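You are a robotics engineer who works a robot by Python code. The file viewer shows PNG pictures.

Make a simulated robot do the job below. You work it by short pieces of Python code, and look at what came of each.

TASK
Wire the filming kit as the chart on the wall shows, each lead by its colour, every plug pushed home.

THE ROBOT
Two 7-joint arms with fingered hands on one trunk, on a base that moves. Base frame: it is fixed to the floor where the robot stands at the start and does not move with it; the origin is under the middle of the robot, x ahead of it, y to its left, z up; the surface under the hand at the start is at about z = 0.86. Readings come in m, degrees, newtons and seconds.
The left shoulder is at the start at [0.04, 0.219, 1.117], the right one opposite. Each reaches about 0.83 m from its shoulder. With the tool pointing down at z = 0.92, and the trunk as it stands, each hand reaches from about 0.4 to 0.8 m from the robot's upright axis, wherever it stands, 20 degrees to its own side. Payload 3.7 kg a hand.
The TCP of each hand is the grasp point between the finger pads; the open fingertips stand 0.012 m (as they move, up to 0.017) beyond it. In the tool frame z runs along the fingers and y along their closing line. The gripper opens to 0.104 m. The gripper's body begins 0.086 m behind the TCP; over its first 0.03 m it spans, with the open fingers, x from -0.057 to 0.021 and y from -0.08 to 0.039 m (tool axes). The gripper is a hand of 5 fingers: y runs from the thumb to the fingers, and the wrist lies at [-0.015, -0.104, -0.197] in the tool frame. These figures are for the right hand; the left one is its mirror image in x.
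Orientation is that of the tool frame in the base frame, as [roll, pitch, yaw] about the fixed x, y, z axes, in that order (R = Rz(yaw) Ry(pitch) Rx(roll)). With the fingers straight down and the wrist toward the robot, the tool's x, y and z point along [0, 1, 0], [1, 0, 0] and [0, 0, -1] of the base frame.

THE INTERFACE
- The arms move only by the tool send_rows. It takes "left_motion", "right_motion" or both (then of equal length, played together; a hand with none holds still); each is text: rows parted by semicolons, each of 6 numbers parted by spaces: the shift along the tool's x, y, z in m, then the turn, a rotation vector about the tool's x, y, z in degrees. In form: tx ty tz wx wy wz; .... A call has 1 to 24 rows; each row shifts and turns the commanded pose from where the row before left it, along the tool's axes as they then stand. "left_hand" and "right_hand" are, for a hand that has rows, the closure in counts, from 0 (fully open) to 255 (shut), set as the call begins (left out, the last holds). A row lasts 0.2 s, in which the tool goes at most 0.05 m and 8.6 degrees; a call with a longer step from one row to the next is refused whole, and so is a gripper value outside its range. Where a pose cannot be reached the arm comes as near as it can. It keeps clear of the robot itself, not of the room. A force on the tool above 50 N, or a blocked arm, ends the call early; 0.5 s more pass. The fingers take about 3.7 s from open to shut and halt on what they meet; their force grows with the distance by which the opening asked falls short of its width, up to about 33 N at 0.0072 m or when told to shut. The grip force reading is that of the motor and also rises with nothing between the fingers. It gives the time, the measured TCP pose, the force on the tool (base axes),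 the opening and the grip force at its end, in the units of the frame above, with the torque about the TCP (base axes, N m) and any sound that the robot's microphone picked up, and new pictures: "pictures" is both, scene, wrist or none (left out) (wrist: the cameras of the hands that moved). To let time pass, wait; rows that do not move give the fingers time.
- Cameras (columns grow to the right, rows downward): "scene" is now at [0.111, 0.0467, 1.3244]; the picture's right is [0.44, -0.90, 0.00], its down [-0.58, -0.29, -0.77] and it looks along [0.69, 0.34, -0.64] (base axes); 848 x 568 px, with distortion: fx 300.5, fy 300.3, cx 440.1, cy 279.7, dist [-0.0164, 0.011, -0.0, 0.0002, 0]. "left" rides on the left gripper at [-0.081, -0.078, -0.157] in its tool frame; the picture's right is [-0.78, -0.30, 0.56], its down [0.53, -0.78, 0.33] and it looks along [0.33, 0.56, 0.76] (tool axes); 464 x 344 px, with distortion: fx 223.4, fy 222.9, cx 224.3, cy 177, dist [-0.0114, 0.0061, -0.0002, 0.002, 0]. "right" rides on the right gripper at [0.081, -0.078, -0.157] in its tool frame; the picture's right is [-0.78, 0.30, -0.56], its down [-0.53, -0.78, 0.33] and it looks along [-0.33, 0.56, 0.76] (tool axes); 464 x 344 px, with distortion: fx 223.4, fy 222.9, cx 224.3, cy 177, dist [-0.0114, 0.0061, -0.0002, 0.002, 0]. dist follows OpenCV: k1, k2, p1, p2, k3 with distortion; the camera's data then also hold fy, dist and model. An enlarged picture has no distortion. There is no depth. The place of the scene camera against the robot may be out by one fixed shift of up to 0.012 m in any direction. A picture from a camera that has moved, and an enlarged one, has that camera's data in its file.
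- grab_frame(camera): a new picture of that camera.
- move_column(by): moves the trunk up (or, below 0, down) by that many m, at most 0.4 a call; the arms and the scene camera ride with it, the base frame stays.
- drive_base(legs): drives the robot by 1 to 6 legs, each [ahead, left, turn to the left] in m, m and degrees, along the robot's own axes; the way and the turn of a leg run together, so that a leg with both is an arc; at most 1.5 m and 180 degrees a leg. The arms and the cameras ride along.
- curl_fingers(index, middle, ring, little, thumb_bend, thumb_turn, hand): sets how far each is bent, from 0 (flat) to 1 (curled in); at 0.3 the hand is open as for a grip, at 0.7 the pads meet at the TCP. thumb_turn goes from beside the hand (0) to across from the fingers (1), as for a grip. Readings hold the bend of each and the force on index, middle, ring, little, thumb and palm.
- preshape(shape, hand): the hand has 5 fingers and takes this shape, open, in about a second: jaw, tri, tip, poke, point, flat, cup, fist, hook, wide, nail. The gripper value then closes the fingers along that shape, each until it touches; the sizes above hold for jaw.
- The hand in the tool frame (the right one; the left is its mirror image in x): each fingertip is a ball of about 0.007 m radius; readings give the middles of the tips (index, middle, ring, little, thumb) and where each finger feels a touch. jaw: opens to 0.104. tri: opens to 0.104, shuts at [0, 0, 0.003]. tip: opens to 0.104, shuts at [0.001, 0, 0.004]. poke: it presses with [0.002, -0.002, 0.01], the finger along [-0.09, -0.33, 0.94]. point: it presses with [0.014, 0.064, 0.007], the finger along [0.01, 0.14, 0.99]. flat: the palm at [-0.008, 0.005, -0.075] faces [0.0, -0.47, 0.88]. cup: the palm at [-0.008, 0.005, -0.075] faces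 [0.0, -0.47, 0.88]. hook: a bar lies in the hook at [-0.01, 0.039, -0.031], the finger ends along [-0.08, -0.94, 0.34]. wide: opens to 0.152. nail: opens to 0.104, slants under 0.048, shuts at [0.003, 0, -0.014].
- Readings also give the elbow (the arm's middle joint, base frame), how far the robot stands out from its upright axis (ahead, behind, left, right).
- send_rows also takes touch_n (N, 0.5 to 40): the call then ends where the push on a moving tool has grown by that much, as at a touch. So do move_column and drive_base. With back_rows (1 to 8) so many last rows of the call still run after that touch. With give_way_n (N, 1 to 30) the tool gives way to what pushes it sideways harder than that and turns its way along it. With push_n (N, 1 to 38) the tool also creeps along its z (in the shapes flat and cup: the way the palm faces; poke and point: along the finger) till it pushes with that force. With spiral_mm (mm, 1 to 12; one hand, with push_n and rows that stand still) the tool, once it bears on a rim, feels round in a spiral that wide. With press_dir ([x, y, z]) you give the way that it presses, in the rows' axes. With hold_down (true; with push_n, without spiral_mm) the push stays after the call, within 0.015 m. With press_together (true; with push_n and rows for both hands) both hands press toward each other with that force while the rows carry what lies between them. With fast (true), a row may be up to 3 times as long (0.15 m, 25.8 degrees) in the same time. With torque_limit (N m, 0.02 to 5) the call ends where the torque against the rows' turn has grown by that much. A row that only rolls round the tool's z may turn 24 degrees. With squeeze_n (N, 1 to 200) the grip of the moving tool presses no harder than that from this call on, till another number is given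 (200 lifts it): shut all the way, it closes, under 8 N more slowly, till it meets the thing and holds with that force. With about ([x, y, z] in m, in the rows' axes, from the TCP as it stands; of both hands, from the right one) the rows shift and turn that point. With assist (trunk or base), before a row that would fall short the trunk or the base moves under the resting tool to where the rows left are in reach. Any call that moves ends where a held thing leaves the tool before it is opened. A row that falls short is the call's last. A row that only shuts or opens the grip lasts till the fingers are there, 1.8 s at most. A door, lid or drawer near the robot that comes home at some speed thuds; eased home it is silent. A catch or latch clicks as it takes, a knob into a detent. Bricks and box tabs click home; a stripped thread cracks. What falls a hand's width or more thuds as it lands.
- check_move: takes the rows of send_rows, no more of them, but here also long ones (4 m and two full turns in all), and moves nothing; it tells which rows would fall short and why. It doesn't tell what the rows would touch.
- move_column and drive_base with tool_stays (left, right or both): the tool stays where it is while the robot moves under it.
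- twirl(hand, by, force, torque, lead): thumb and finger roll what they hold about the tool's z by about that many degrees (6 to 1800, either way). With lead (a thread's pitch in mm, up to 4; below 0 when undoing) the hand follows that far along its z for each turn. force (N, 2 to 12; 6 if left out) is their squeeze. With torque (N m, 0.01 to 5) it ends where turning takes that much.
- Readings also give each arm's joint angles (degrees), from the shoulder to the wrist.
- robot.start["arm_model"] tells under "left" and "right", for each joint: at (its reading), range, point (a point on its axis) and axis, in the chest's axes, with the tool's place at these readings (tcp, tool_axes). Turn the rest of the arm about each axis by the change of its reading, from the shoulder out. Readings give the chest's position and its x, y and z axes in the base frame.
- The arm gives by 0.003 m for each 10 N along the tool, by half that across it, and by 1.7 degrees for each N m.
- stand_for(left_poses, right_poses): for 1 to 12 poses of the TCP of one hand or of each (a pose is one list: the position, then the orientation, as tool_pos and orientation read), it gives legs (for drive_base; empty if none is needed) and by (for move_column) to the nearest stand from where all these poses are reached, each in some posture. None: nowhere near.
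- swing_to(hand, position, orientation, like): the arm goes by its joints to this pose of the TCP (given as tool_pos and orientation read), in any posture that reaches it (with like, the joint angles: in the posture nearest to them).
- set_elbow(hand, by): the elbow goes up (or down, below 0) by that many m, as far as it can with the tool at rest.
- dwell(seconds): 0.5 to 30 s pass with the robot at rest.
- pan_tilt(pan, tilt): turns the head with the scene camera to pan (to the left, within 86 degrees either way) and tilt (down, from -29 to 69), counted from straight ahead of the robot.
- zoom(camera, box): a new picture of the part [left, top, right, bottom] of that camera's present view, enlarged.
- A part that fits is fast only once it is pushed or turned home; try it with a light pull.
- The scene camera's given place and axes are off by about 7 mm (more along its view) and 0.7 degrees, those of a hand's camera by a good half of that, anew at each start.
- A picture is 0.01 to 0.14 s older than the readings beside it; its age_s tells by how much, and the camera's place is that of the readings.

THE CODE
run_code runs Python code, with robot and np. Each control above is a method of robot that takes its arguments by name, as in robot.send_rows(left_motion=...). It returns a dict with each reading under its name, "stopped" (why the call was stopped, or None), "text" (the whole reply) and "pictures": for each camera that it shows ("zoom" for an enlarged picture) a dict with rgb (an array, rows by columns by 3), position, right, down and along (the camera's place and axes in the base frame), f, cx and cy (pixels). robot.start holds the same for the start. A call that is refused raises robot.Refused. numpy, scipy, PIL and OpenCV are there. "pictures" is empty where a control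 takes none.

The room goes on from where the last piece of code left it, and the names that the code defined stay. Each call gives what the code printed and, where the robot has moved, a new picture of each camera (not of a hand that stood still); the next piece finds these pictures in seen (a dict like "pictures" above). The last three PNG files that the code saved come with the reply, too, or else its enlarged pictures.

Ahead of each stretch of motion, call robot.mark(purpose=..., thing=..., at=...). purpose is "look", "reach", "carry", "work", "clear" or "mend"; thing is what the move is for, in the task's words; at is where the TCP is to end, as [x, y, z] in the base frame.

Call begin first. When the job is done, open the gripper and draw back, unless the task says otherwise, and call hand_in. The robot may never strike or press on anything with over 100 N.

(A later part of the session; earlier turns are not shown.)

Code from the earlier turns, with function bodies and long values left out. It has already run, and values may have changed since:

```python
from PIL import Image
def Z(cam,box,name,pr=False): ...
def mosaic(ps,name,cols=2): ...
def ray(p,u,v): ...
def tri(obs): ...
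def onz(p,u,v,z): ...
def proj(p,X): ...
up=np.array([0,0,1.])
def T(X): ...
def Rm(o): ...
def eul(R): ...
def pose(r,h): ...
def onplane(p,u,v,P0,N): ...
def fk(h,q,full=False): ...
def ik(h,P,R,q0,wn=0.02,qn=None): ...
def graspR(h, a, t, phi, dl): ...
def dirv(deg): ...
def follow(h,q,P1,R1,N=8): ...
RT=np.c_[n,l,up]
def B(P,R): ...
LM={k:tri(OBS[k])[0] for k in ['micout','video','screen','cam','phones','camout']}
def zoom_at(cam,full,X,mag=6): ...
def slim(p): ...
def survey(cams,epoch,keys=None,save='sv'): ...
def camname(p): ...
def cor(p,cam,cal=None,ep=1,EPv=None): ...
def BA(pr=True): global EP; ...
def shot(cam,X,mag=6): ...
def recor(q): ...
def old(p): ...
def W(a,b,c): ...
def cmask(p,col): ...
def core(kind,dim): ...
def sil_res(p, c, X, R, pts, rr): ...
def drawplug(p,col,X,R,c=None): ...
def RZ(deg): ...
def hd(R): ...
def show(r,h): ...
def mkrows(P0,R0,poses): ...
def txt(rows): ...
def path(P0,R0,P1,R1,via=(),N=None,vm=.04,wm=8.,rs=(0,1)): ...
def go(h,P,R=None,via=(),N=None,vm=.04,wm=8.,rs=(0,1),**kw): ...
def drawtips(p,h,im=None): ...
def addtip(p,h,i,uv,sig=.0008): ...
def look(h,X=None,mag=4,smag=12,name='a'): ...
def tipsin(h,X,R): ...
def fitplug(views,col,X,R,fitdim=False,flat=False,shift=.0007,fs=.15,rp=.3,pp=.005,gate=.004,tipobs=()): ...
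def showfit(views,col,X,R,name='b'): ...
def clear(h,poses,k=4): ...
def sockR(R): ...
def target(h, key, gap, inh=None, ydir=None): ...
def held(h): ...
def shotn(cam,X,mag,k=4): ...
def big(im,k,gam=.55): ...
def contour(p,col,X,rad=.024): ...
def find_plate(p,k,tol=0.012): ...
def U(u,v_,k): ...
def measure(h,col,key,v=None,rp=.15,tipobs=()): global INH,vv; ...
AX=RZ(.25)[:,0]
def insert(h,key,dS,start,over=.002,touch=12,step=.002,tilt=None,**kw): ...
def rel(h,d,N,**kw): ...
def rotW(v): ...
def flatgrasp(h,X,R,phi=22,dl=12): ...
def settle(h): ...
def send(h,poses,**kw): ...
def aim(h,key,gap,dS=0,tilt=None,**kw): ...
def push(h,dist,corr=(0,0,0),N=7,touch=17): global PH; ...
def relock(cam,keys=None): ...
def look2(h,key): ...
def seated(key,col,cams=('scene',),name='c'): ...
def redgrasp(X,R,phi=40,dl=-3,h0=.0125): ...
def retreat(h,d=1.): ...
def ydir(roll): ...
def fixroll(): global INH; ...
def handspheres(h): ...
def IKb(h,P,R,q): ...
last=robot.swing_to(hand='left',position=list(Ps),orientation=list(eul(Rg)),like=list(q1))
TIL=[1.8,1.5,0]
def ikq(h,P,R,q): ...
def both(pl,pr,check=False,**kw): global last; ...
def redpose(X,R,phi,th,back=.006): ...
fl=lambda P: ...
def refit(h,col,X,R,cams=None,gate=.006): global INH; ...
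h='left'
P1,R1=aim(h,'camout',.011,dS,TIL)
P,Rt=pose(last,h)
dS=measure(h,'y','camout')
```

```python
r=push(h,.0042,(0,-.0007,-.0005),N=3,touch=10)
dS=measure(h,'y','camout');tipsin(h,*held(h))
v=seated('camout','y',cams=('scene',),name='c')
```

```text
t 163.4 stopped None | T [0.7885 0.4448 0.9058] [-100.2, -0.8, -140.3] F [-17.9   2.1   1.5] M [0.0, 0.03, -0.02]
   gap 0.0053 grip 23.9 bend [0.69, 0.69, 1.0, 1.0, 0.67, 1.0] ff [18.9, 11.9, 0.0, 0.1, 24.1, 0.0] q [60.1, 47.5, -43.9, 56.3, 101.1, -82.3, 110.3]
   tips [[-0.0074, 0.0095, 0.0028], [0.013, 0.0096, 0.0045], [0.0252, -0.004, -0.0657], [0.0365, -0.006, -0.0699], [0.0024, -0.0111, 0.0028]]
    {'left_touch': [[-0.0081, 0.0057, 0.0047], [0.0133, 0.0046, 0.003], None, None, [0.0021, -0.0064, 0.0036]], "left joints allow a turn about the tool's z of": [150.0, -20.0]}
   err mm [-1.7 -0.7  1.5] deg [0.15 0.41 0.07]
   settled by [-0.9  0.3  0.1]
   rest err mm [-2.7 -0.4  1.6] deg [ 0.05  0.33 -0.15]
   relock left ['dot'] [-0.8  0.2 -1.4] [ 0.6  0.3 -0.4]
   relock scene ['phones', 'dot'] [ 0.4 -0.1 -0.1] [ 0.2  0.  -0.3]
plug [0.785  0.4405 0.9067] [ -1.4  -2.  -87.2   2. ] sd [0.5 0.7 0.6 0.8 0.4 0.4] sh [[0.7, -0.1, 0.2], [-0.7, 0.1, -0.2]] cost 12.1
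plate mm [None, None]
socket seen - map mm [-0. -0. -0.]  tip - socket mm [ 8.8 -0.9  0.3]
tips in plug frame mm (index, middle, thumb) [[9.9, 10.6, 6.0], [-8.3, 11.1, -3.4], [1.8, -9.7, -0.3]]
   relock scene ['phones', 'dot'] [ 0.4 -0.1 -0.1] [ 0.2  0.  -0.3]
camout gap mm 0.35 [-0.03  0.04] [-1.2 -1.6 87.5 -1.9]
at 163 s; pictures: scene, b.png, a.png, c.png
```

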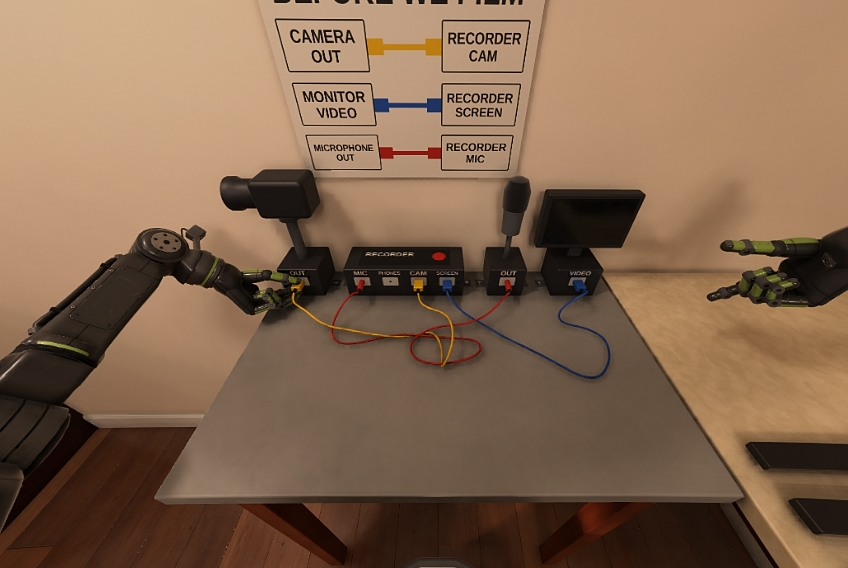

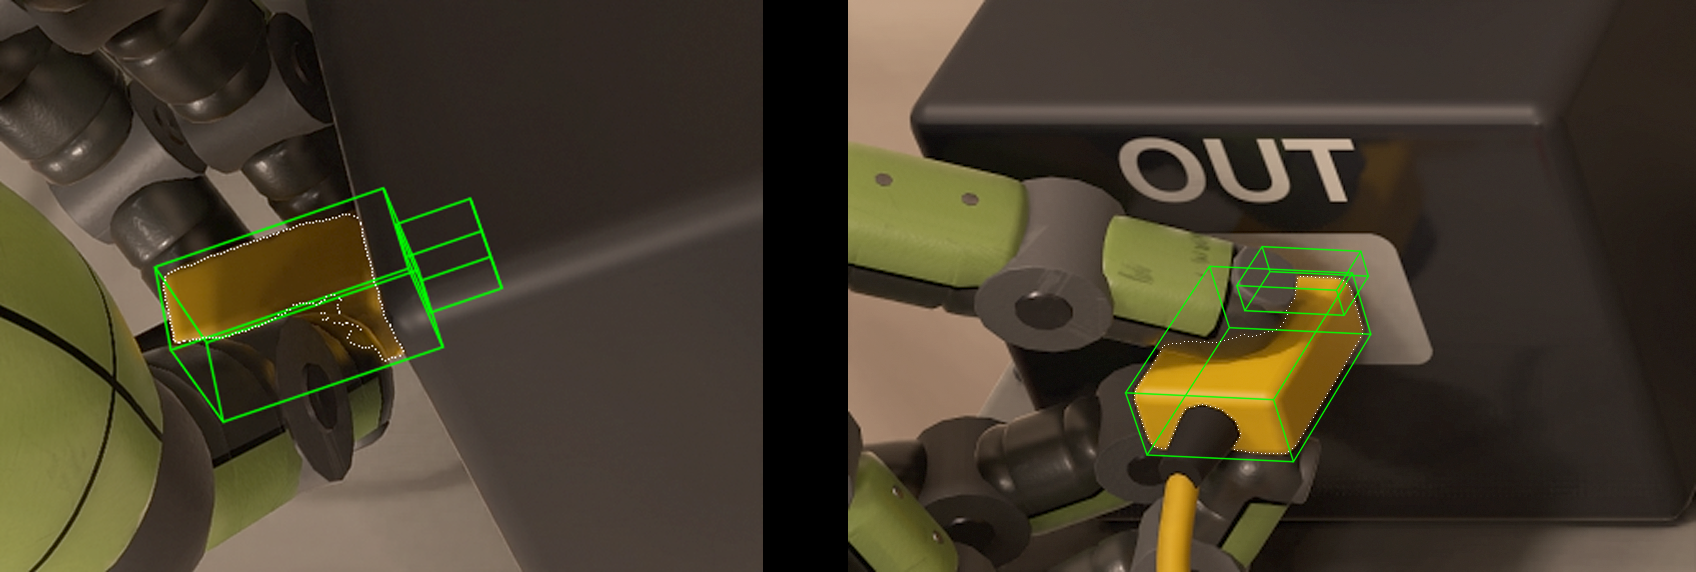

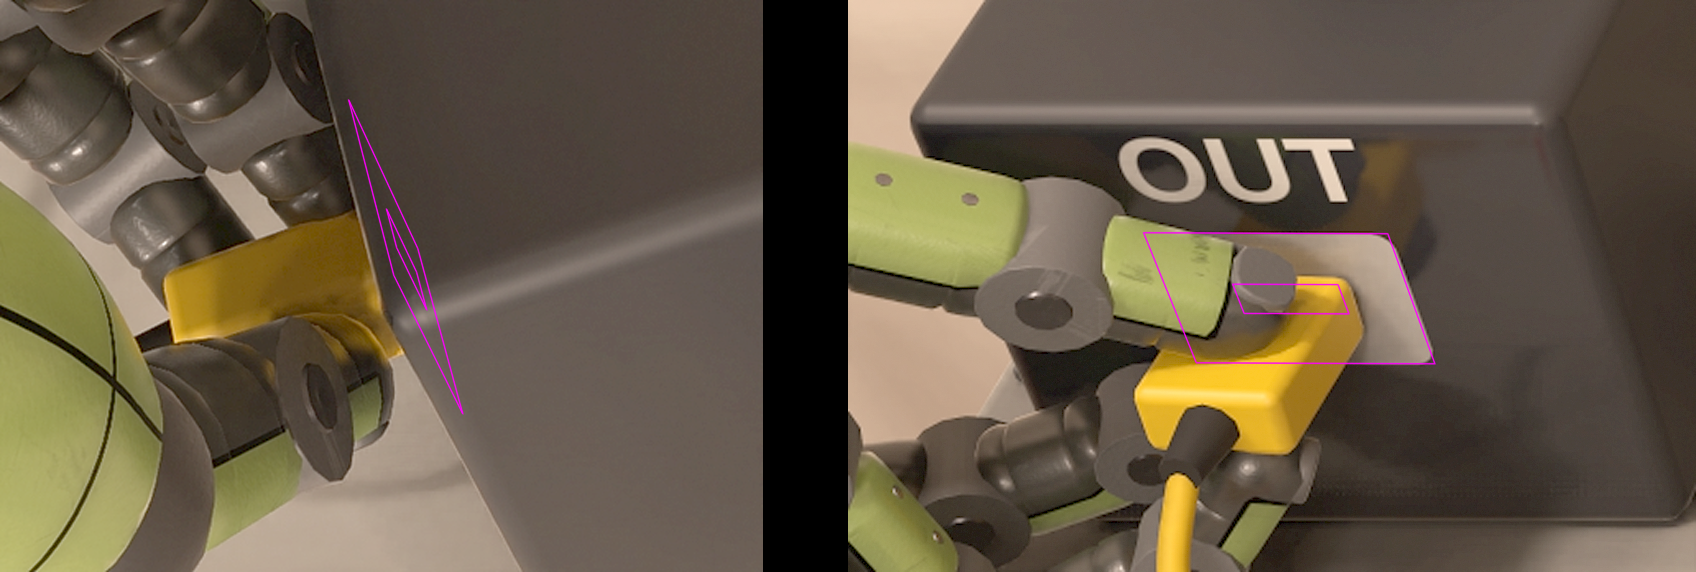

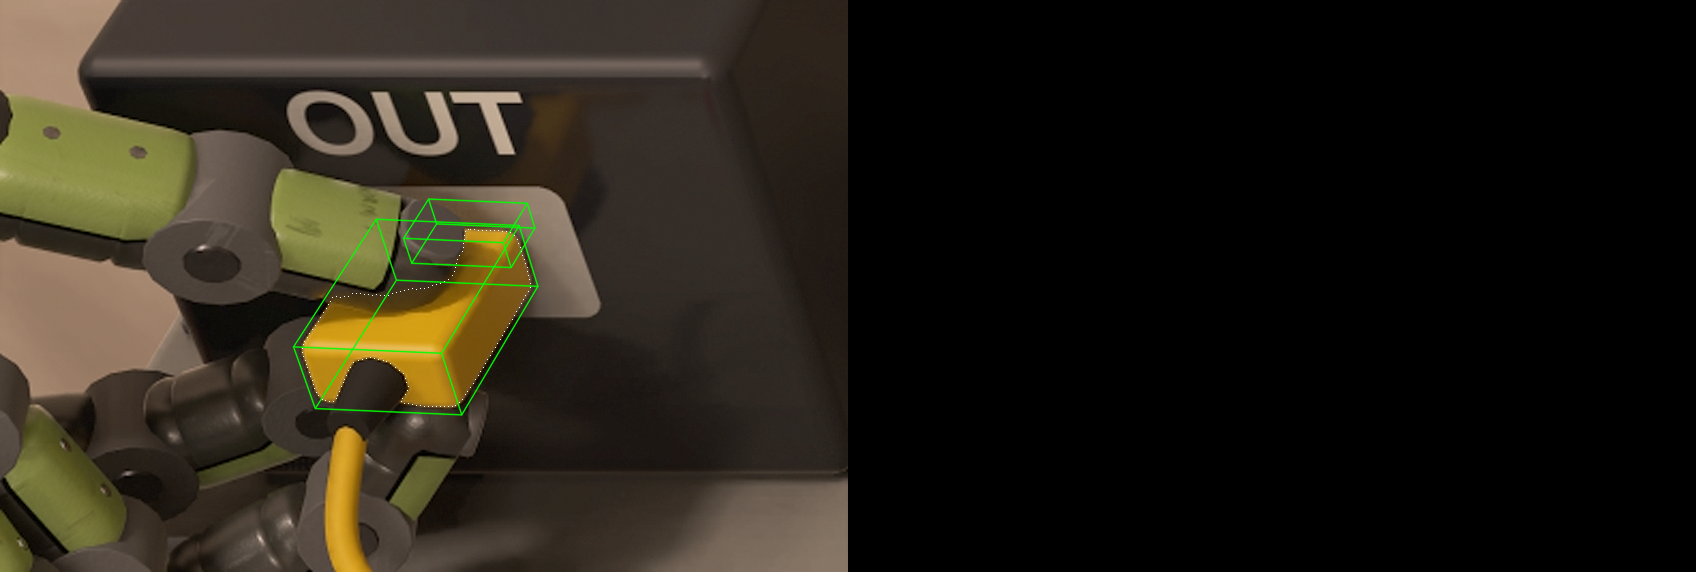

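```python
r=rel(h,-AX*.0108,N=3,still=2)
print(T(np.array(last['left_mean force'])))
dS=measure(h,'y','camout');tipsin(h,*held(h))
v=seated('camout','y',cams=('scene',),name='c')
v=seated('screen','b',cams=('scene',),name='c')
v=seated('screen','b',cams=('scene','right','left'),name='c')
```

```text
t 164.5 stopped None | T [0.7864 0.4453 0.9056] [-99.8, -0.4, -139.9] F [1.3 2.5 3.1] M [0.0, -0.06, 0.07]
   gap 0.0053 grip 24.4 bend [0.69, 0.69, 1.0, 1.0, 0.67, 1.0] ff [11.0, 10.6, 0.1, 0.1, 24.0, 0.0] q [59.1, 49.6, -45.0, 59.7, 102.8, -80.1, 111.6]
   tips [[-0.0074, 0.0095, 0.0028], [0.0126, 0.0083, 0.0031], [0.0252, -0.004, -0.0657], [0.0365, -0.006, -0.0699], [0.0019, -0.0118, 0.0032]]
    {'left_mean force': [-1.07, 1.76, 2.64], 'left_touch': [[-0.0072, 0.004, 0.0032], [0.0134, 0.0041, 0.0033], None, None, [0.0026, -0.0059, 0.0029]], 'right_mean force': [-0.07, -0.04, 0.03], "left joints allow a turn about the tool's z of": [160.0, -30.0]}
   err mm [ 9.7  0.3 -0.3] deg [-0.13 -0.44  0.62]
   settled by [ 0.3 -0.1 -0.4]
   rest err mm [10.   0.2 -0.6] deg [-0.1  -0.56  0.58]
[-0.4668  2.0061  2.64  ]
   relock left ['dot'] [-1.8 -0.  -0.7] [ 0.3  0.2 -0.8]
   relock scene ['phones', 'dot'] [ 0.5 -0.1 -0.1] [ 0.2 -0.  -0.3]
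plug [0.7848 0.44   0.9066] [  0.5  -2.  -87.4   1.8] sd [0.5 0.7 0.6 0.9 0.4 0.4] sh [[0.4, -0.0, 0.1], [-0.4, 0.0, -0.1]] cost 11.9
plate mm [None, None]
socket seen - map mm [-0. -0. -0.]  tip - socket mm [ 8.5 -0.7  0.3]
tips in plug frame mm (index, middle, thumb) [[9.7, 11.2, 6.5], [-8.8, 10.3, -1.2], [1.9, -9.8, 0.1]]
   relock scene ['phones', 'dot'] [ 0.5 -0.1 -0.1] [ 0.2 -0.  -0.3]
camout gap mm 0.16 [-0.03  0.05] [ 0.8 -1.4 87.7 -1.8]
   relock scene ['phones', 'dot'] [ 0.5 -0.1 -0.1] [ 0.2 -0.  -0.3]
screen gap mm 0.86 [-0.    0.02] [ 1.  -1.4 88.2  1.2]
   relock scene ['phones', 'dot'] [ 0.5 -0.1 -0.1] [ 0.2 -0.  -0.3]
   relock right ['dot'] [ 0.1 -0.5 -1.1] [-0.8 -0.1 -0.1]
   relock left ['dot'] [-1.8 -0.  -0.7] [ 0.3  0.2 -0.8]
screen gap mm 0.86 [-0.08 -0.02] [ 1.1 -1.4 88.1  1.4]
at 165 s; pictures: scene, b.png, a.png, c.png
```

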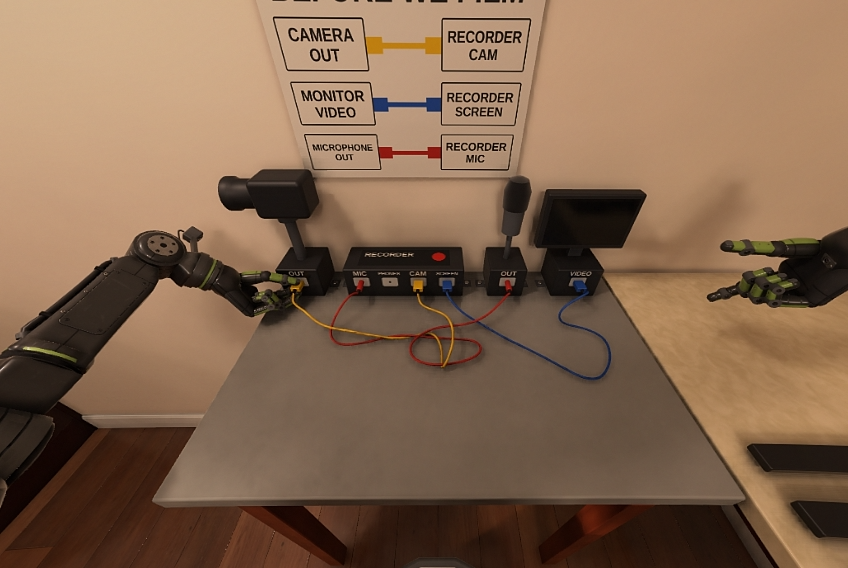

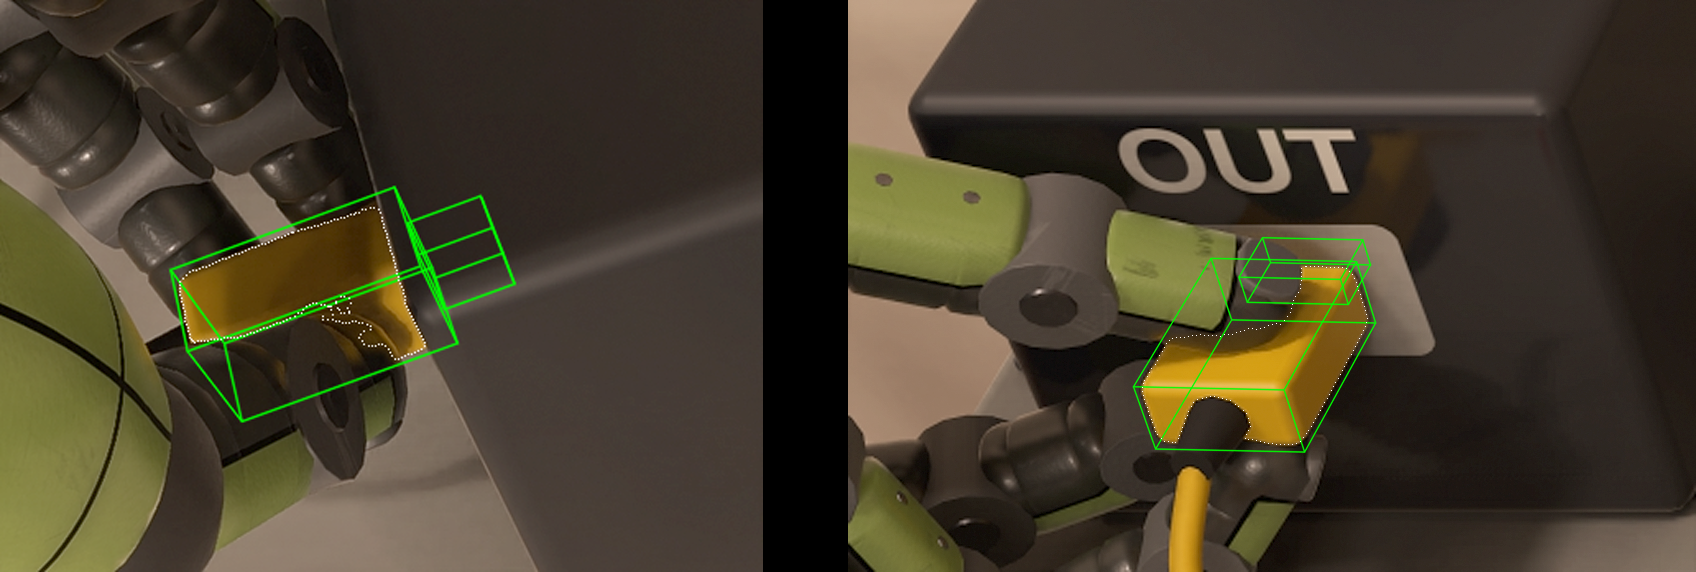

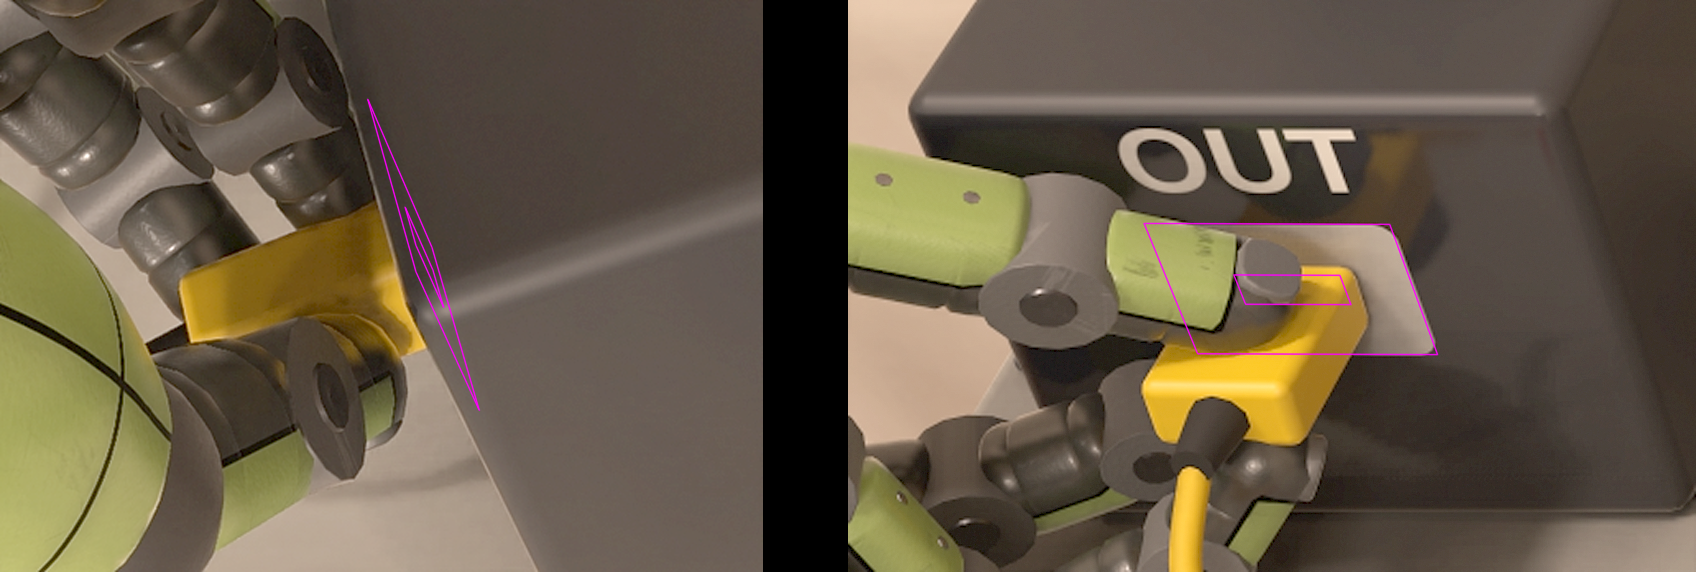

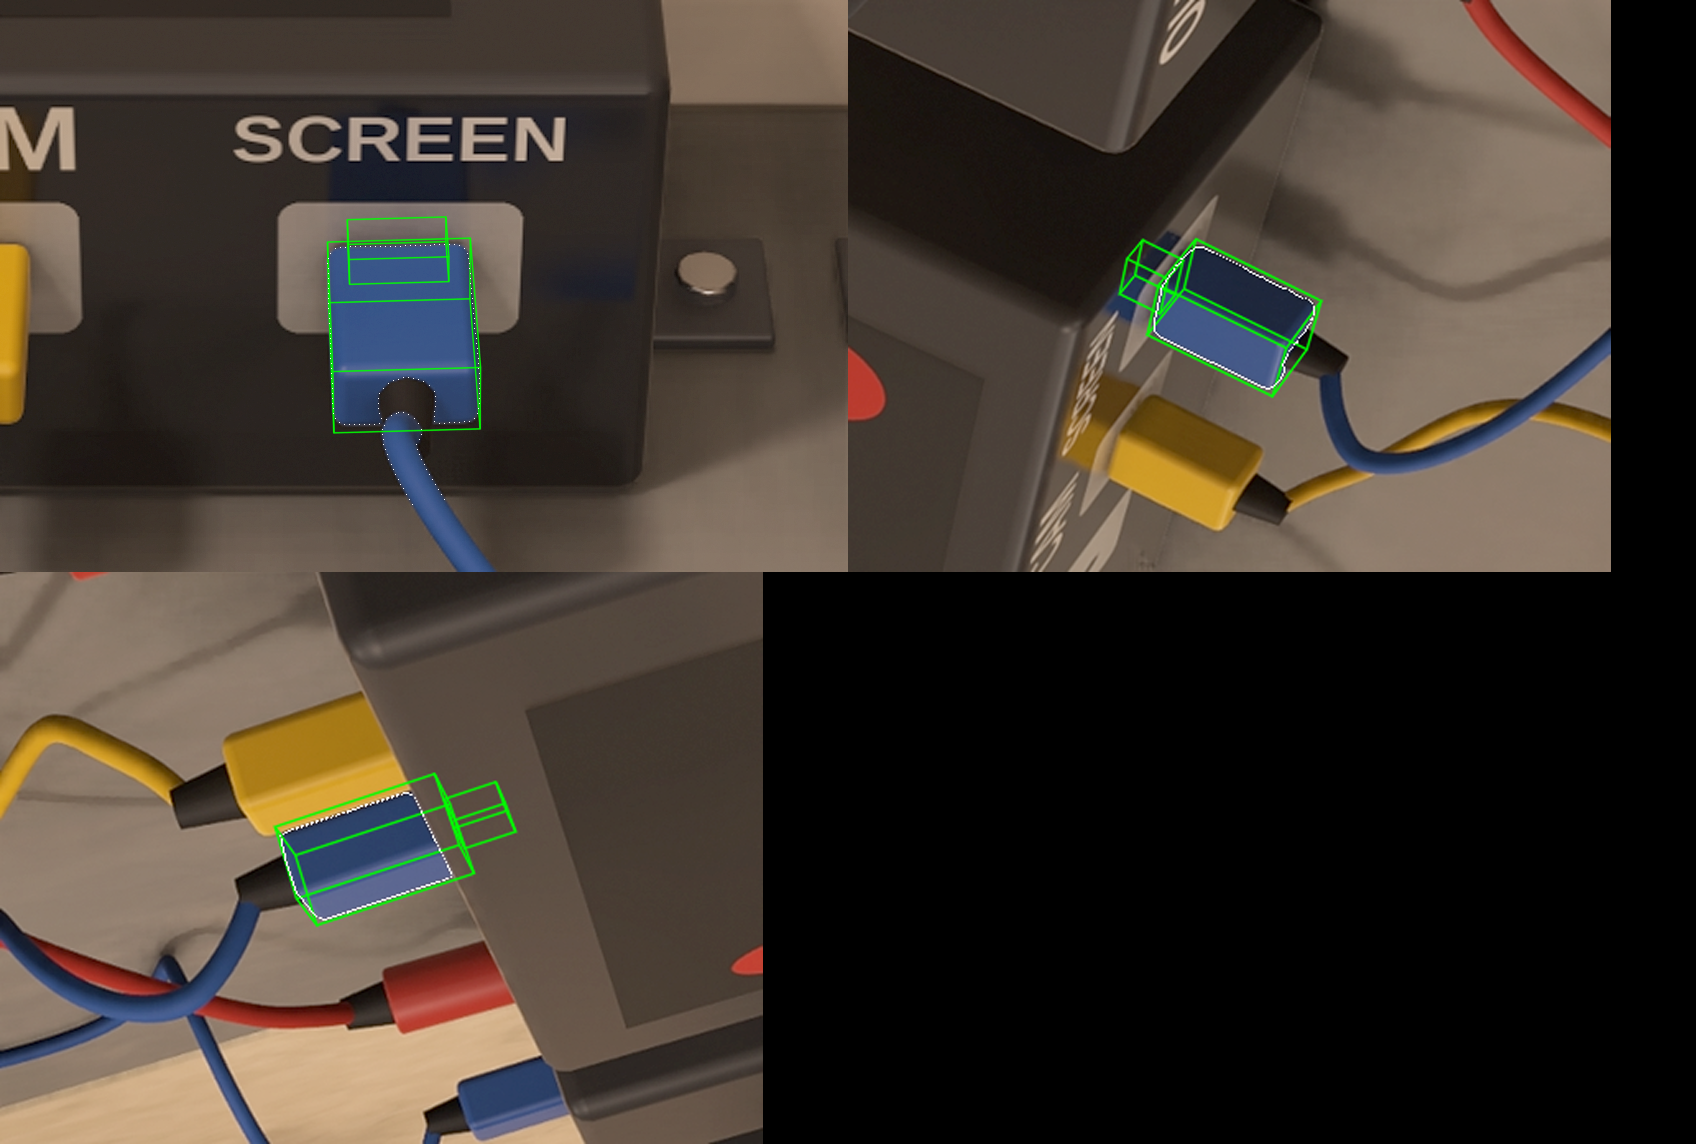

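```python
r=rel(h,-AX*.0021+up*.0006,N=1,still=2)
F=T(np.array(last['left_mean force']));print(F)
v=seated('camout','y',cams=('scene',),name='c')
if F[0]>1.5:
    P,Rt=pose(last,h);rt=retreat('left');clear(h,rt,4)
    robot.mark(purpose='clear',thing='yellow plug in the camera OUT socket',at=fl(W(.60,.56,1.04)))
    r=send(h,[(P,Rt)]*3+rt,hand=213)
    for key,col in(('camout','y'),('mic','r'),('cam','y'),('screen','b')): seated(key,col,cams=('scene','left'),name='c' if key=='camout' else 'b')
    p=shotn('left',(LM['cam']+LM['screen'])/2-AX*.008,8,4);Image.fromarray(big(p['rgb'],2.5)).save('a.png')
```

```text
t 165.4 stopped None | T [0.7854 0.4442 0.906 ] [-99.8, -0.3, -140.1] F [6.3 1.7 0.4] M [-0.03, -0.06, 0.07]
   gap 0.0051 grip 23.8 bend [0.69, 0.69, 1.0, 1.0, 0.67, 1.0] ff [12.1, 10.8, 0.0, 0.1, 24.1, 0.0] q [58.8, 49.9, -44.8, 60.4, 102.9, -79.9, 111.7]
   tips [[-0.0074, 0.0095, 0.0028], [0.0126, 0.0083, 0.0031], [0.0252, -0.004, -0.0657], [0.0365, -0.006, -0.0699], [0.0011, -0.0108, 0.0014]]
    {'left_mean force': [5.36, 3.02, 1.66], 'left_touch': [[-0.0065, 0.0051, 0.0025], [0.0123, 0.0044, 0.0027], None, None, [0.0013, -0.007, 0.0039]], 'right_mean force': [-0.14, -0.17, -0.49], "left joints allow a turn about the tool's z of": [160.0, -30.0]}
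   err mm [ 0.8 -1.   0.2] deg [ 0.01  0.03 -0.16]
   settled by [ 0.4 -0.2 -0.8]
   rest err mm [ 1.1 -1.2 -0.6] deg [-0.18 -0.04 -0.15]
[6.0351 1.1948 1.66  ]
   relock scene ['phones', 'dot'] [ 0.5 -0.  -0.2] [ 0.2  0.  -0.2]
camout gap mm -0.18 [-0.04  0.05] [ 0.2 -1.2 87.7 -1.9]
clearance [(('pip', 'table'), (0.0058, 0)), (('index', 'camb'), (0.009, 0)), (('thumb', 'camb'), (0.0127, 0)), (('knuckles', 'table'), (0.0206, 0))]
t 169.0 stopped None | T [0.7689 0.4827 0.9267] [-112.6, 8.4, -135.2] F [-0.5  0.2  0.2] M [-0.02, 0.03, 0.0]
   gap 0.0186 grip 0.0 bend [0.63, 0.63, 0.95, 0.96, 0.63, 1.0] ff [0.1, 0.0, 0.0, 0.0, 0.0, 0.1] q [60.3, 58.8, -47.3, 75.9, 91.1, -77.6, 123.7]
   tips [[-0.0093, 0.016, 0.0037], [0.0086, 0.0159, 0.0044], [0.0247, -0.0069, -0.056], [0.036, -0.0083, -0.0619], [-0.0001, -0.0173, 0.004]]
    {"left joints allow a turn about the tool's z of": [70.0, -60.0]}
   err mm [-2.9 -0.3  1.5] deg [ 0.38  0.44 -0.16]
   settled by [ 0.1  1.7 -0.9]
   rest err mm [-2.7  1.4  0.5] deg [ 0.44  0.33 -0.29]
   relock scene ['phones', 'dot'] [ 0.5 -0.1 -0.1] [ 0.3  0.  -0.4]
   relock left [] [0. 0. 0.] [0. 0. 0.]
camout gap mm 0.55 [0.07 0.16] [ 1.7 -1.8 87.8 -1.2]
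   relock scene ['phones', 'dot'] [ 0.5 -0.1 -0.1] [ 0.3  0.  -0.4]
   relock left [] [0. 0. 0.] [0. 0. 0.]
mic gap mm -2.14 [ 0.02 -0.01] [-0.   0.4 88.3  1.7]
   relock scene ['phones', 'dot'] [ 0.5 -0.1 -0.1] [ 0.3  0.  -0.4]
   relock left [] [0. 0. 0.] [0. 0. 0.]
cam gap mm -1.86 [0.01 0.  ] [ 0.7 -1.1 88.3 -1.3]
   relock scene ['phones', 'dot'] [ 0.5 -0.1 -0.1] [ 0.3  0.  -0.4]
   relock left [] [0. 0. 0.] [0. 0. 0.]
Traceback (most recent call last):
  File "code112", line 8, in <module>
    for key,col in(('camout','y'),('mic','r'),('cam','y'),('screen','b')): seated(key,col,cams=('scene','left'),name='c' if key=='camout' else 'b')
                                                                           ~~~~~~^^^^^^^^^^^^^^^^^^^^^^^^^^^^^^^^^^^^^^^^^^^^^^^^^^^^^^^^^^^^^^^^^^
  File "code43", line 21, in seated
    v=[relock(c)(shotn(c,X,16 if c=='scene' else 7,2)) for c in cams]
                 ~~~~~^^^^^^^^^^^^^^^^^^^^^^^^^^^^^^^
  File "code27", line 7, in shotn
    ps=[shot(cam,X,mag) for _ in range(k)];p=ps[0];p['rgb']=np.mean([q['rgb'] for q in ps],0).round().astype(np.uint8);p['raw']=dict(p['raw'],rgb=p['rgb']);return p
                                                                     ~^^^^^^^
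TypeError: 'NoneType' object is not subscriptable
at 169 s; pictures: scene, left, c.png, b.png
```

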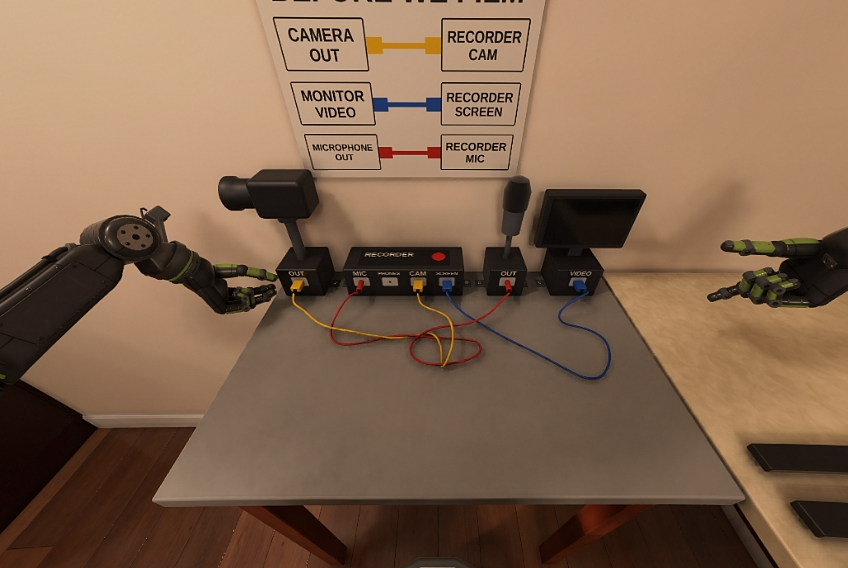

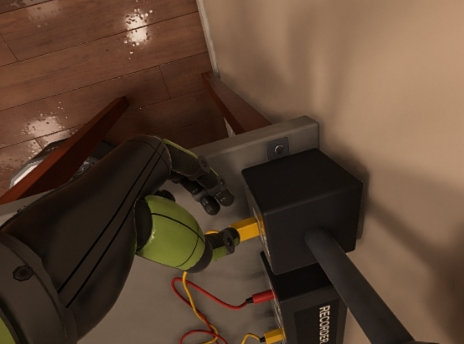

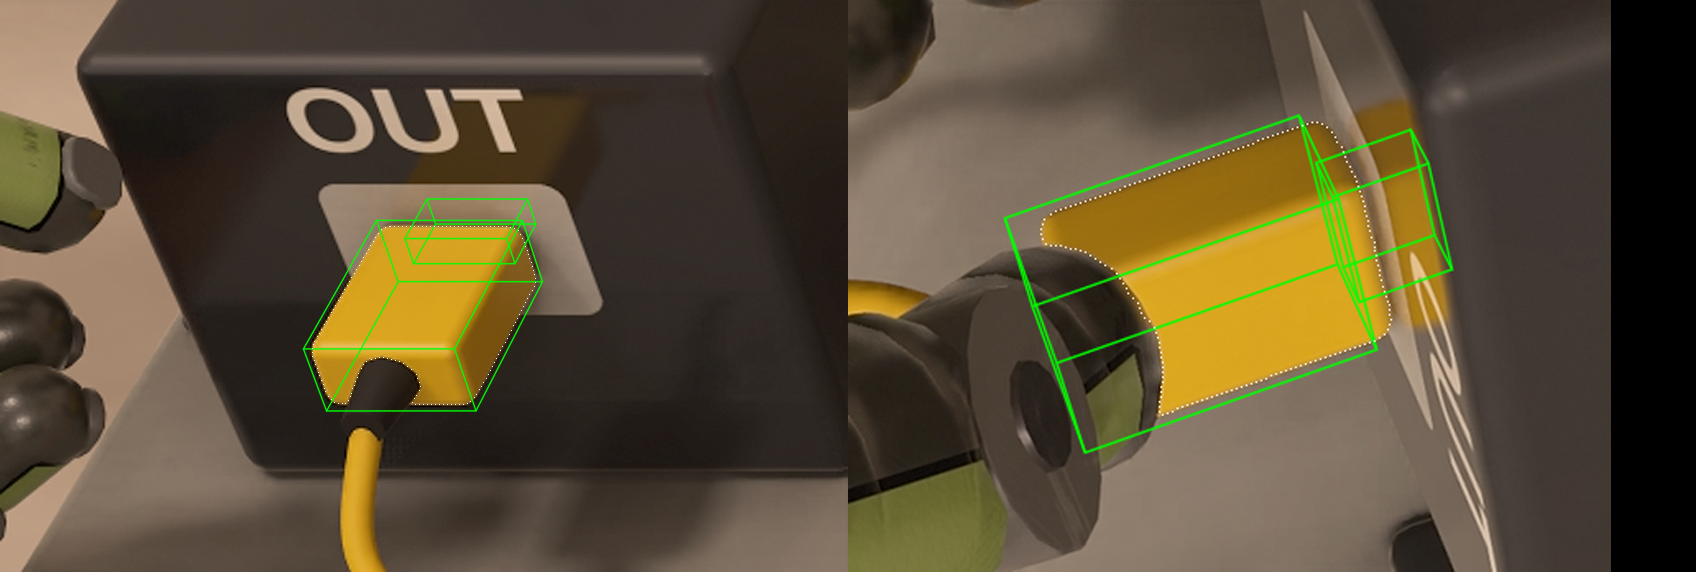

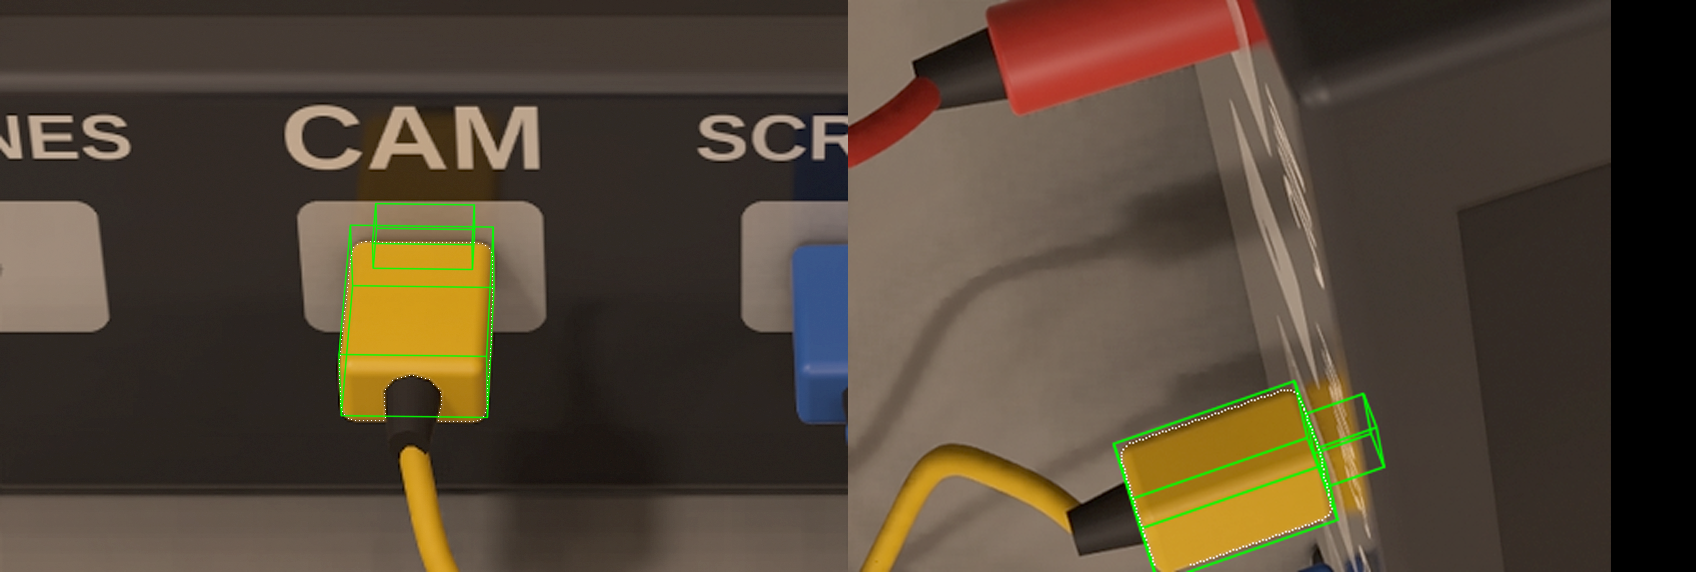

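```python
import io,contextlib
def gaps(cams,keys=(('camout','y'),('mic','r'),('cam','y'),('screen','b'),('micout','r'),('video','b'))):
    out=[]
    for key,col in keys:
        s=io.StringIO()
        try:
            with contextlib.redirect_stdout(s): v=seated(key,col,cams=cams,name='c')
            print(cams,s.getvalue().strip().split('\n')[-1]);out.append(v[0])
        except TypeError: print(key,'not in view')
    return out
o=gaps(('scene',));mosaic(o[:4],'a')
gaps(('right',))
_rl=relock
relock=lambda cam,keys=None:(lambda p:dict(p,position=p['position']-AX*.0019))
o=gaps(('left',));relock=_rl
Image.fromarray(big(shotn('left',LM['camout']+AX*.001,7,4)['rgb'],2.5)).save('b.png')
```

```text
('scene',) camout gap mm 0.3 [-0.06  0.08] [ 1.4 -1.5 88.1 -1.2]
('scene',) mic gap mm -0.48 [0.   0.01] [-0.7  1.7 88.3 -0.4]
('scene',) cam gap mm 0.28 [-0.    0.02] [ 0.7 -0.8 88.6 -1.1]
('scene',) screen gap mm 0.79 [-0.   -0.01] [ 0.9 -1.3 88.2  1.3]
('scene',) micout gap mm -0.37 [-0.03 -0.11] [ 0.   1.8 88.2  0. ]
('scene',) video gap mm 0.24 [-0.03 -0.04] [-1.6 -0.5 88.6  1.3]
('right',) camout gap mm 0.32 [-0.1   0.03] [ 0.4 -1.6 88.2 -0.8]
('right',) mic gap mm 0.13 [-0.05  0.02] [-0.5  0.5 89.4  0.3]
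('right',) cam gap mm 0.17 [-0.12  0.06] [-0.2 -0.3 89.  -1. ]
('right',) screen gap mm 0.79 [-0.05  0.02] [-0.3 -0.7 88.6  1.2]
('right',) micout gap mm 0.12 [-0.21  0.14] [ 0.3  0.8 89.2  0.1]
('right',) video gap mm 0.54 [-0.09  0.09] [ 0.1 -1.1 88.6  0.8]
('left',) camout gap mm 0.05 [0.06 0.06] [ 1.4 -2.  87.8 -0.9]
('left',) mic gap mm -0.07 [ 0.02 -0.  ] [-1.8 -0.5 88.1  1.8]
('left',) cam gap mm -0.23 [0.01 0.01] [ 0.7 -1.1 88.3 -1.3]
screen not in view
micout not in view
video not in view
at 169 s; pictures: a.png, c.png, b.png
```

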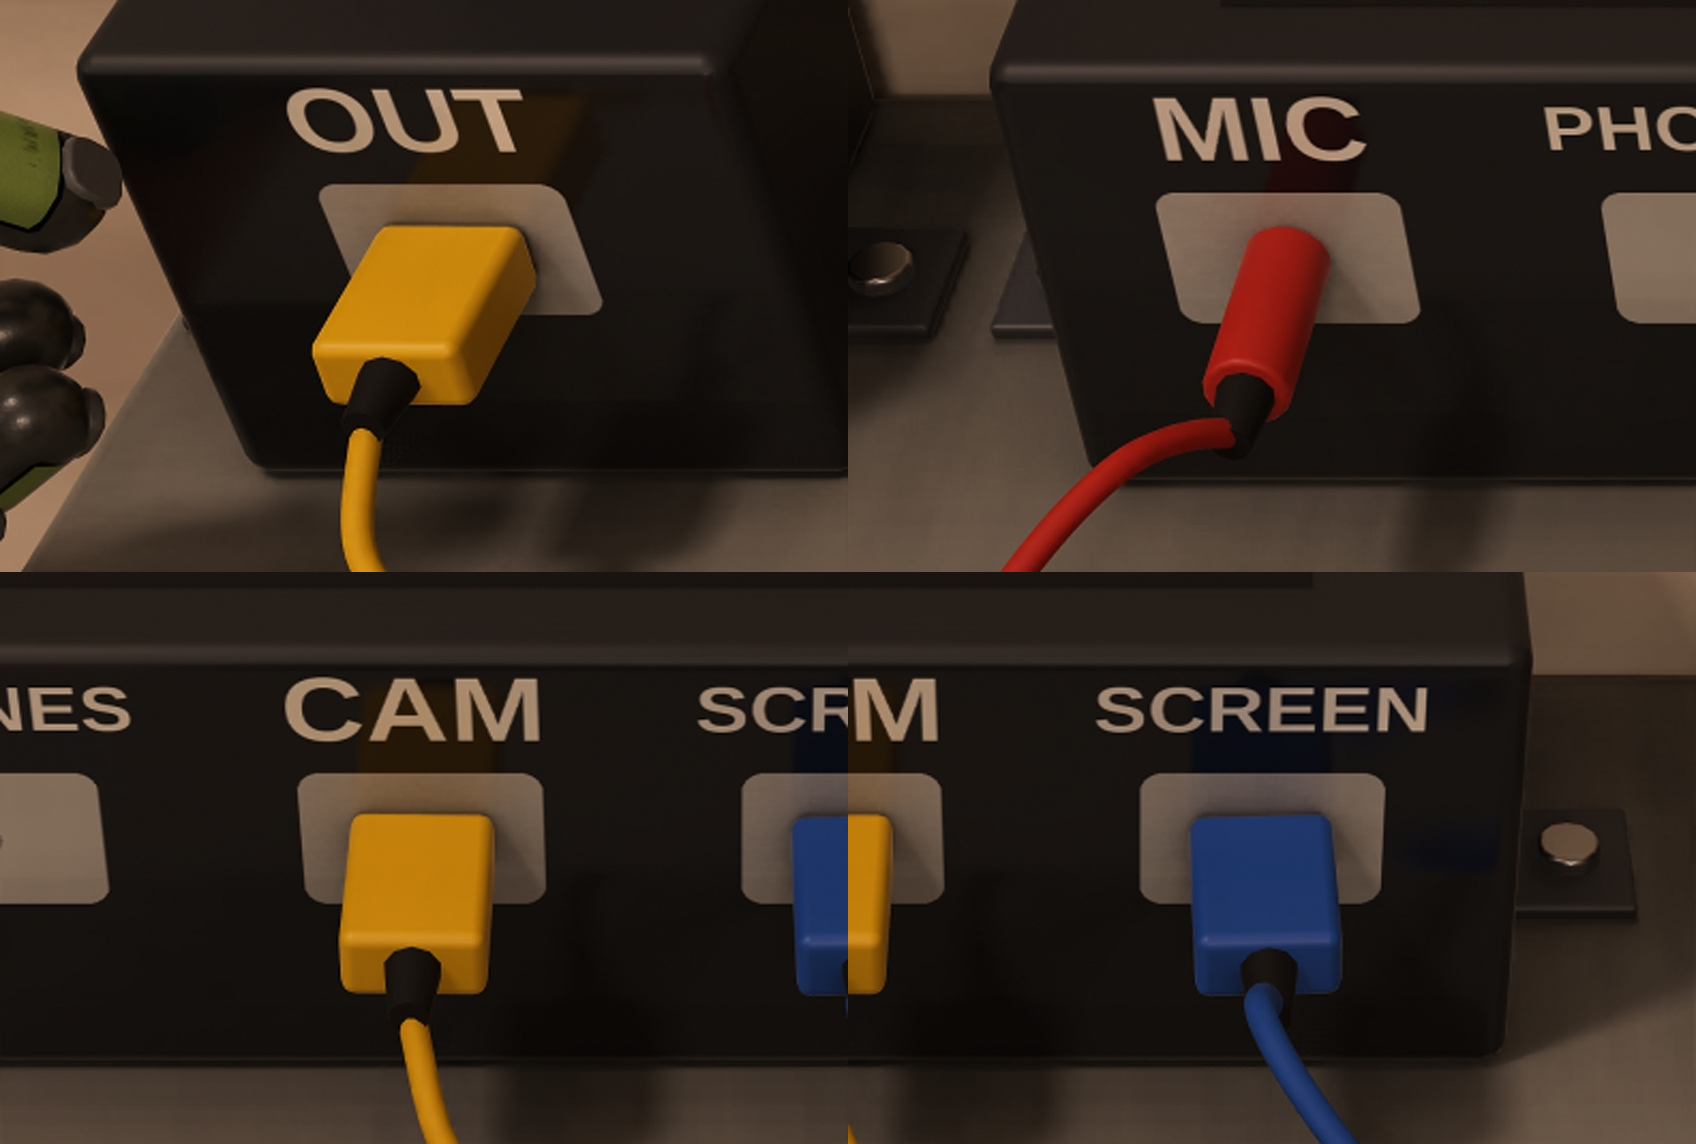

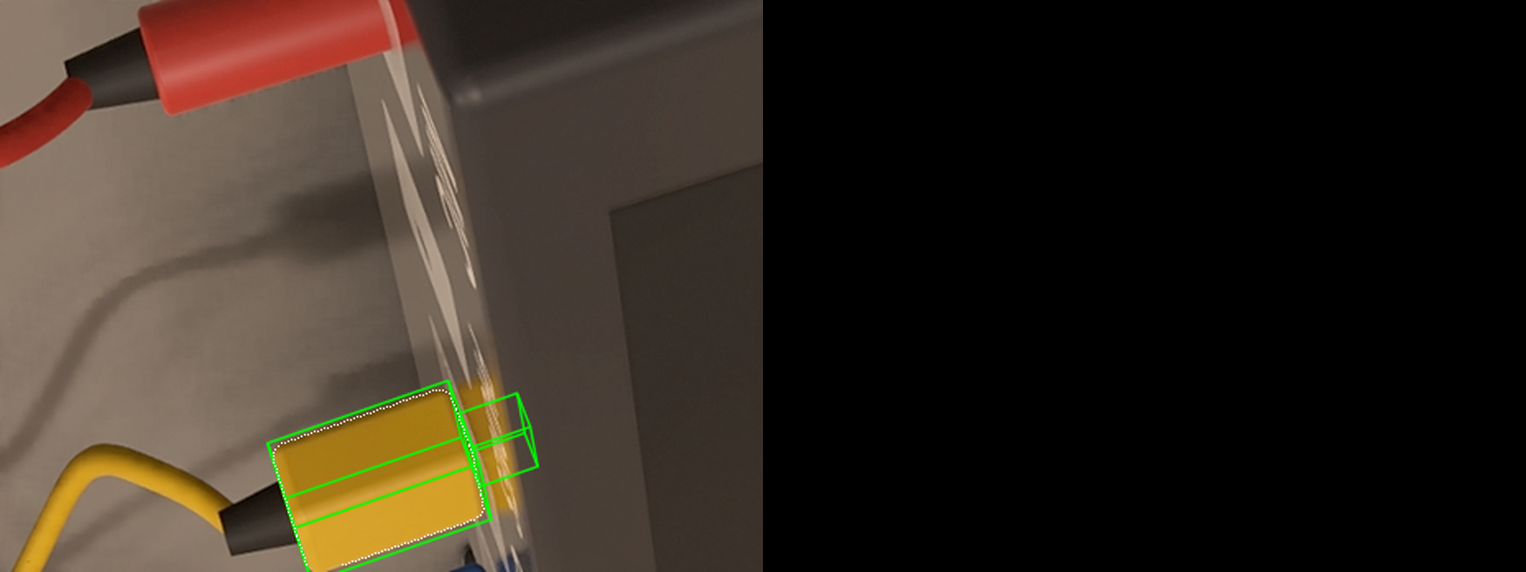

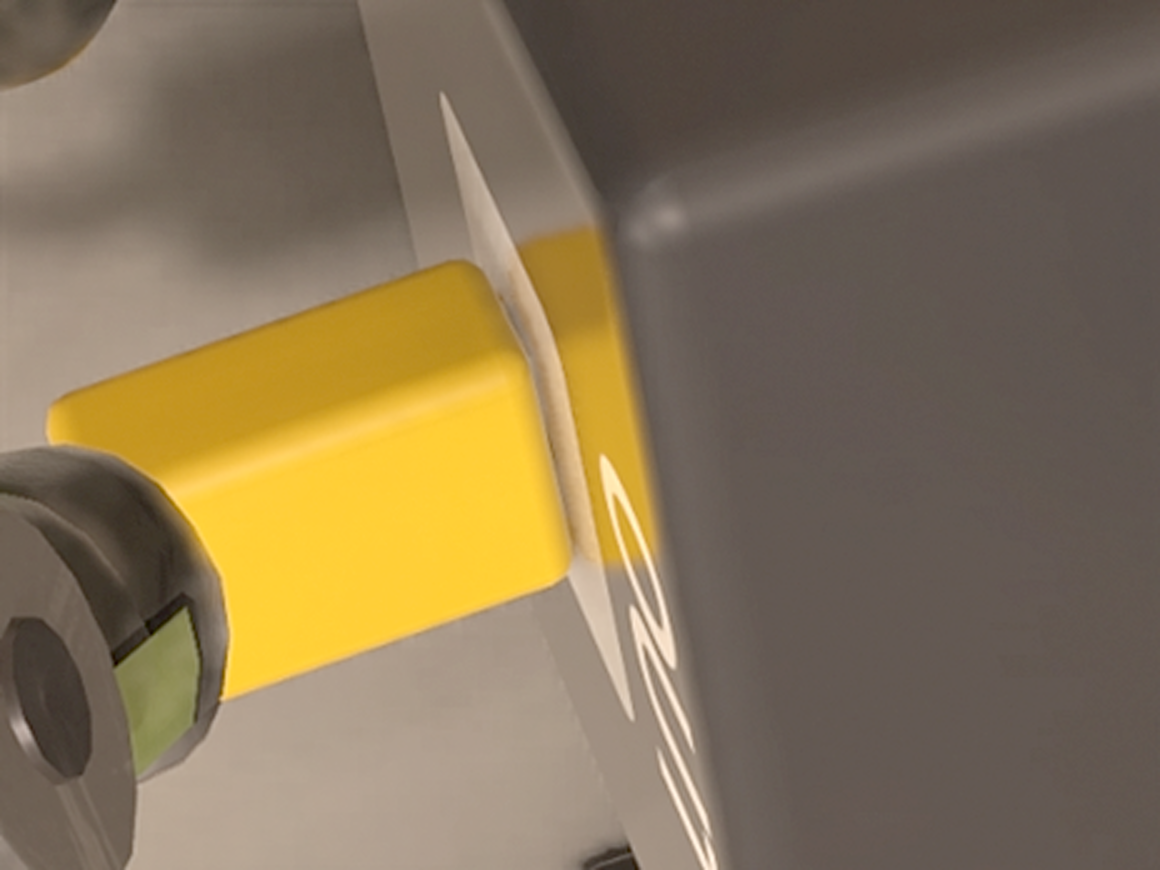

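```python
P,Rt=pose(last,'left');Pe=W(.62,.57,1.04)
ps=path(P,Rt,Pe,Rt,via=[P+RT@np.array([-.04,.035,.07])],vm=.04)
clear('left',ps,4)
robot.mark(purpose='clear',thing='the wired filming kit',at=fl(Pe))
r=send('left',ps,hand=0,still=1)
o=gaps(('scene','right'))
p=robot.zoom(camera='scene',box=[200,0,680,400])['pictures']['zoom'];Image.fromarray(big(p['rgb'],1.6)).save('a.png')
print(last['left_finger_gap'],last['right_finger_gap'])
```

```text
clearance [(('index', 'camb'), (0.0411, 0)), (('thumb', 'camb'), (0.0459, 0)), (('pip', 'table'), (0.0485, 0)), (('middle', 'camb'), (0.0491, 0))]
t 171.4 stopped None | T [0.6188 0.5695 1.0394] [-112.5, 8.3, -135.2] F [-0.3  0.3  0.6] M [0.03, -0.01, -0.05]
   gap 0.1025 grip 0.1 bend [0.32, 0.3, 0.95, 0.96, 0.33, 0.97] ff [0.0, 0.0, 0.0, 0.0, 0.0, 0.0] q [55.3, 90.4, -38.5, 93.4, 113.5, -84.2, 119.8]
   tips [[-0.008, 0.0554, 0.0033], [0.0086, 0.0598, 0.0031], [0.0247, -0.0069, -0.056], [0.036, -0.0083, -0.0619], [0.0006, -0.0594, 0.0017]]
    {"left joints allow a turn about the tool's z of": [130.0, -70.0]}
   err mm [-1.2 -0.5 -0.6] deg [-0.19  0.15  0.12]
   settled by [-0.8 -0.   0.8]
   rest err mm [-2.  -0.5  0.2] deg [-0.12  0.03 -0.06]
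('scene', 'right') camout gap mm 0.19 [-0.18  0.09] [ 1.  -1.5 88.3 -0.8]
('scene', 'right') mic gap mm -0.16 [-0.04 -0.  ] [-0.6  1.  88.9 -0.5]
('scene', 'right') cam gap mm 0.07 [-0.18  0.07] [ 0.4 -0.7 88.8 -0.9]
('scene', 'right') screen gap mm 0.84 [-0.01 -0.03] [ 0.8 -1.5 88.   1.4]
('scene', 'right') micout gap mm -0.08 [-0.18 -0.01] [-0.4  0.9 89.1  0.2]
('scene', 'right') video gap mm 0.27 [-0.03 -0.02] [-1.5 -0.3 89.5  0.4]
0.1025 0.1004
at 171 s; pictures: scene, left, c.png, a.png
```

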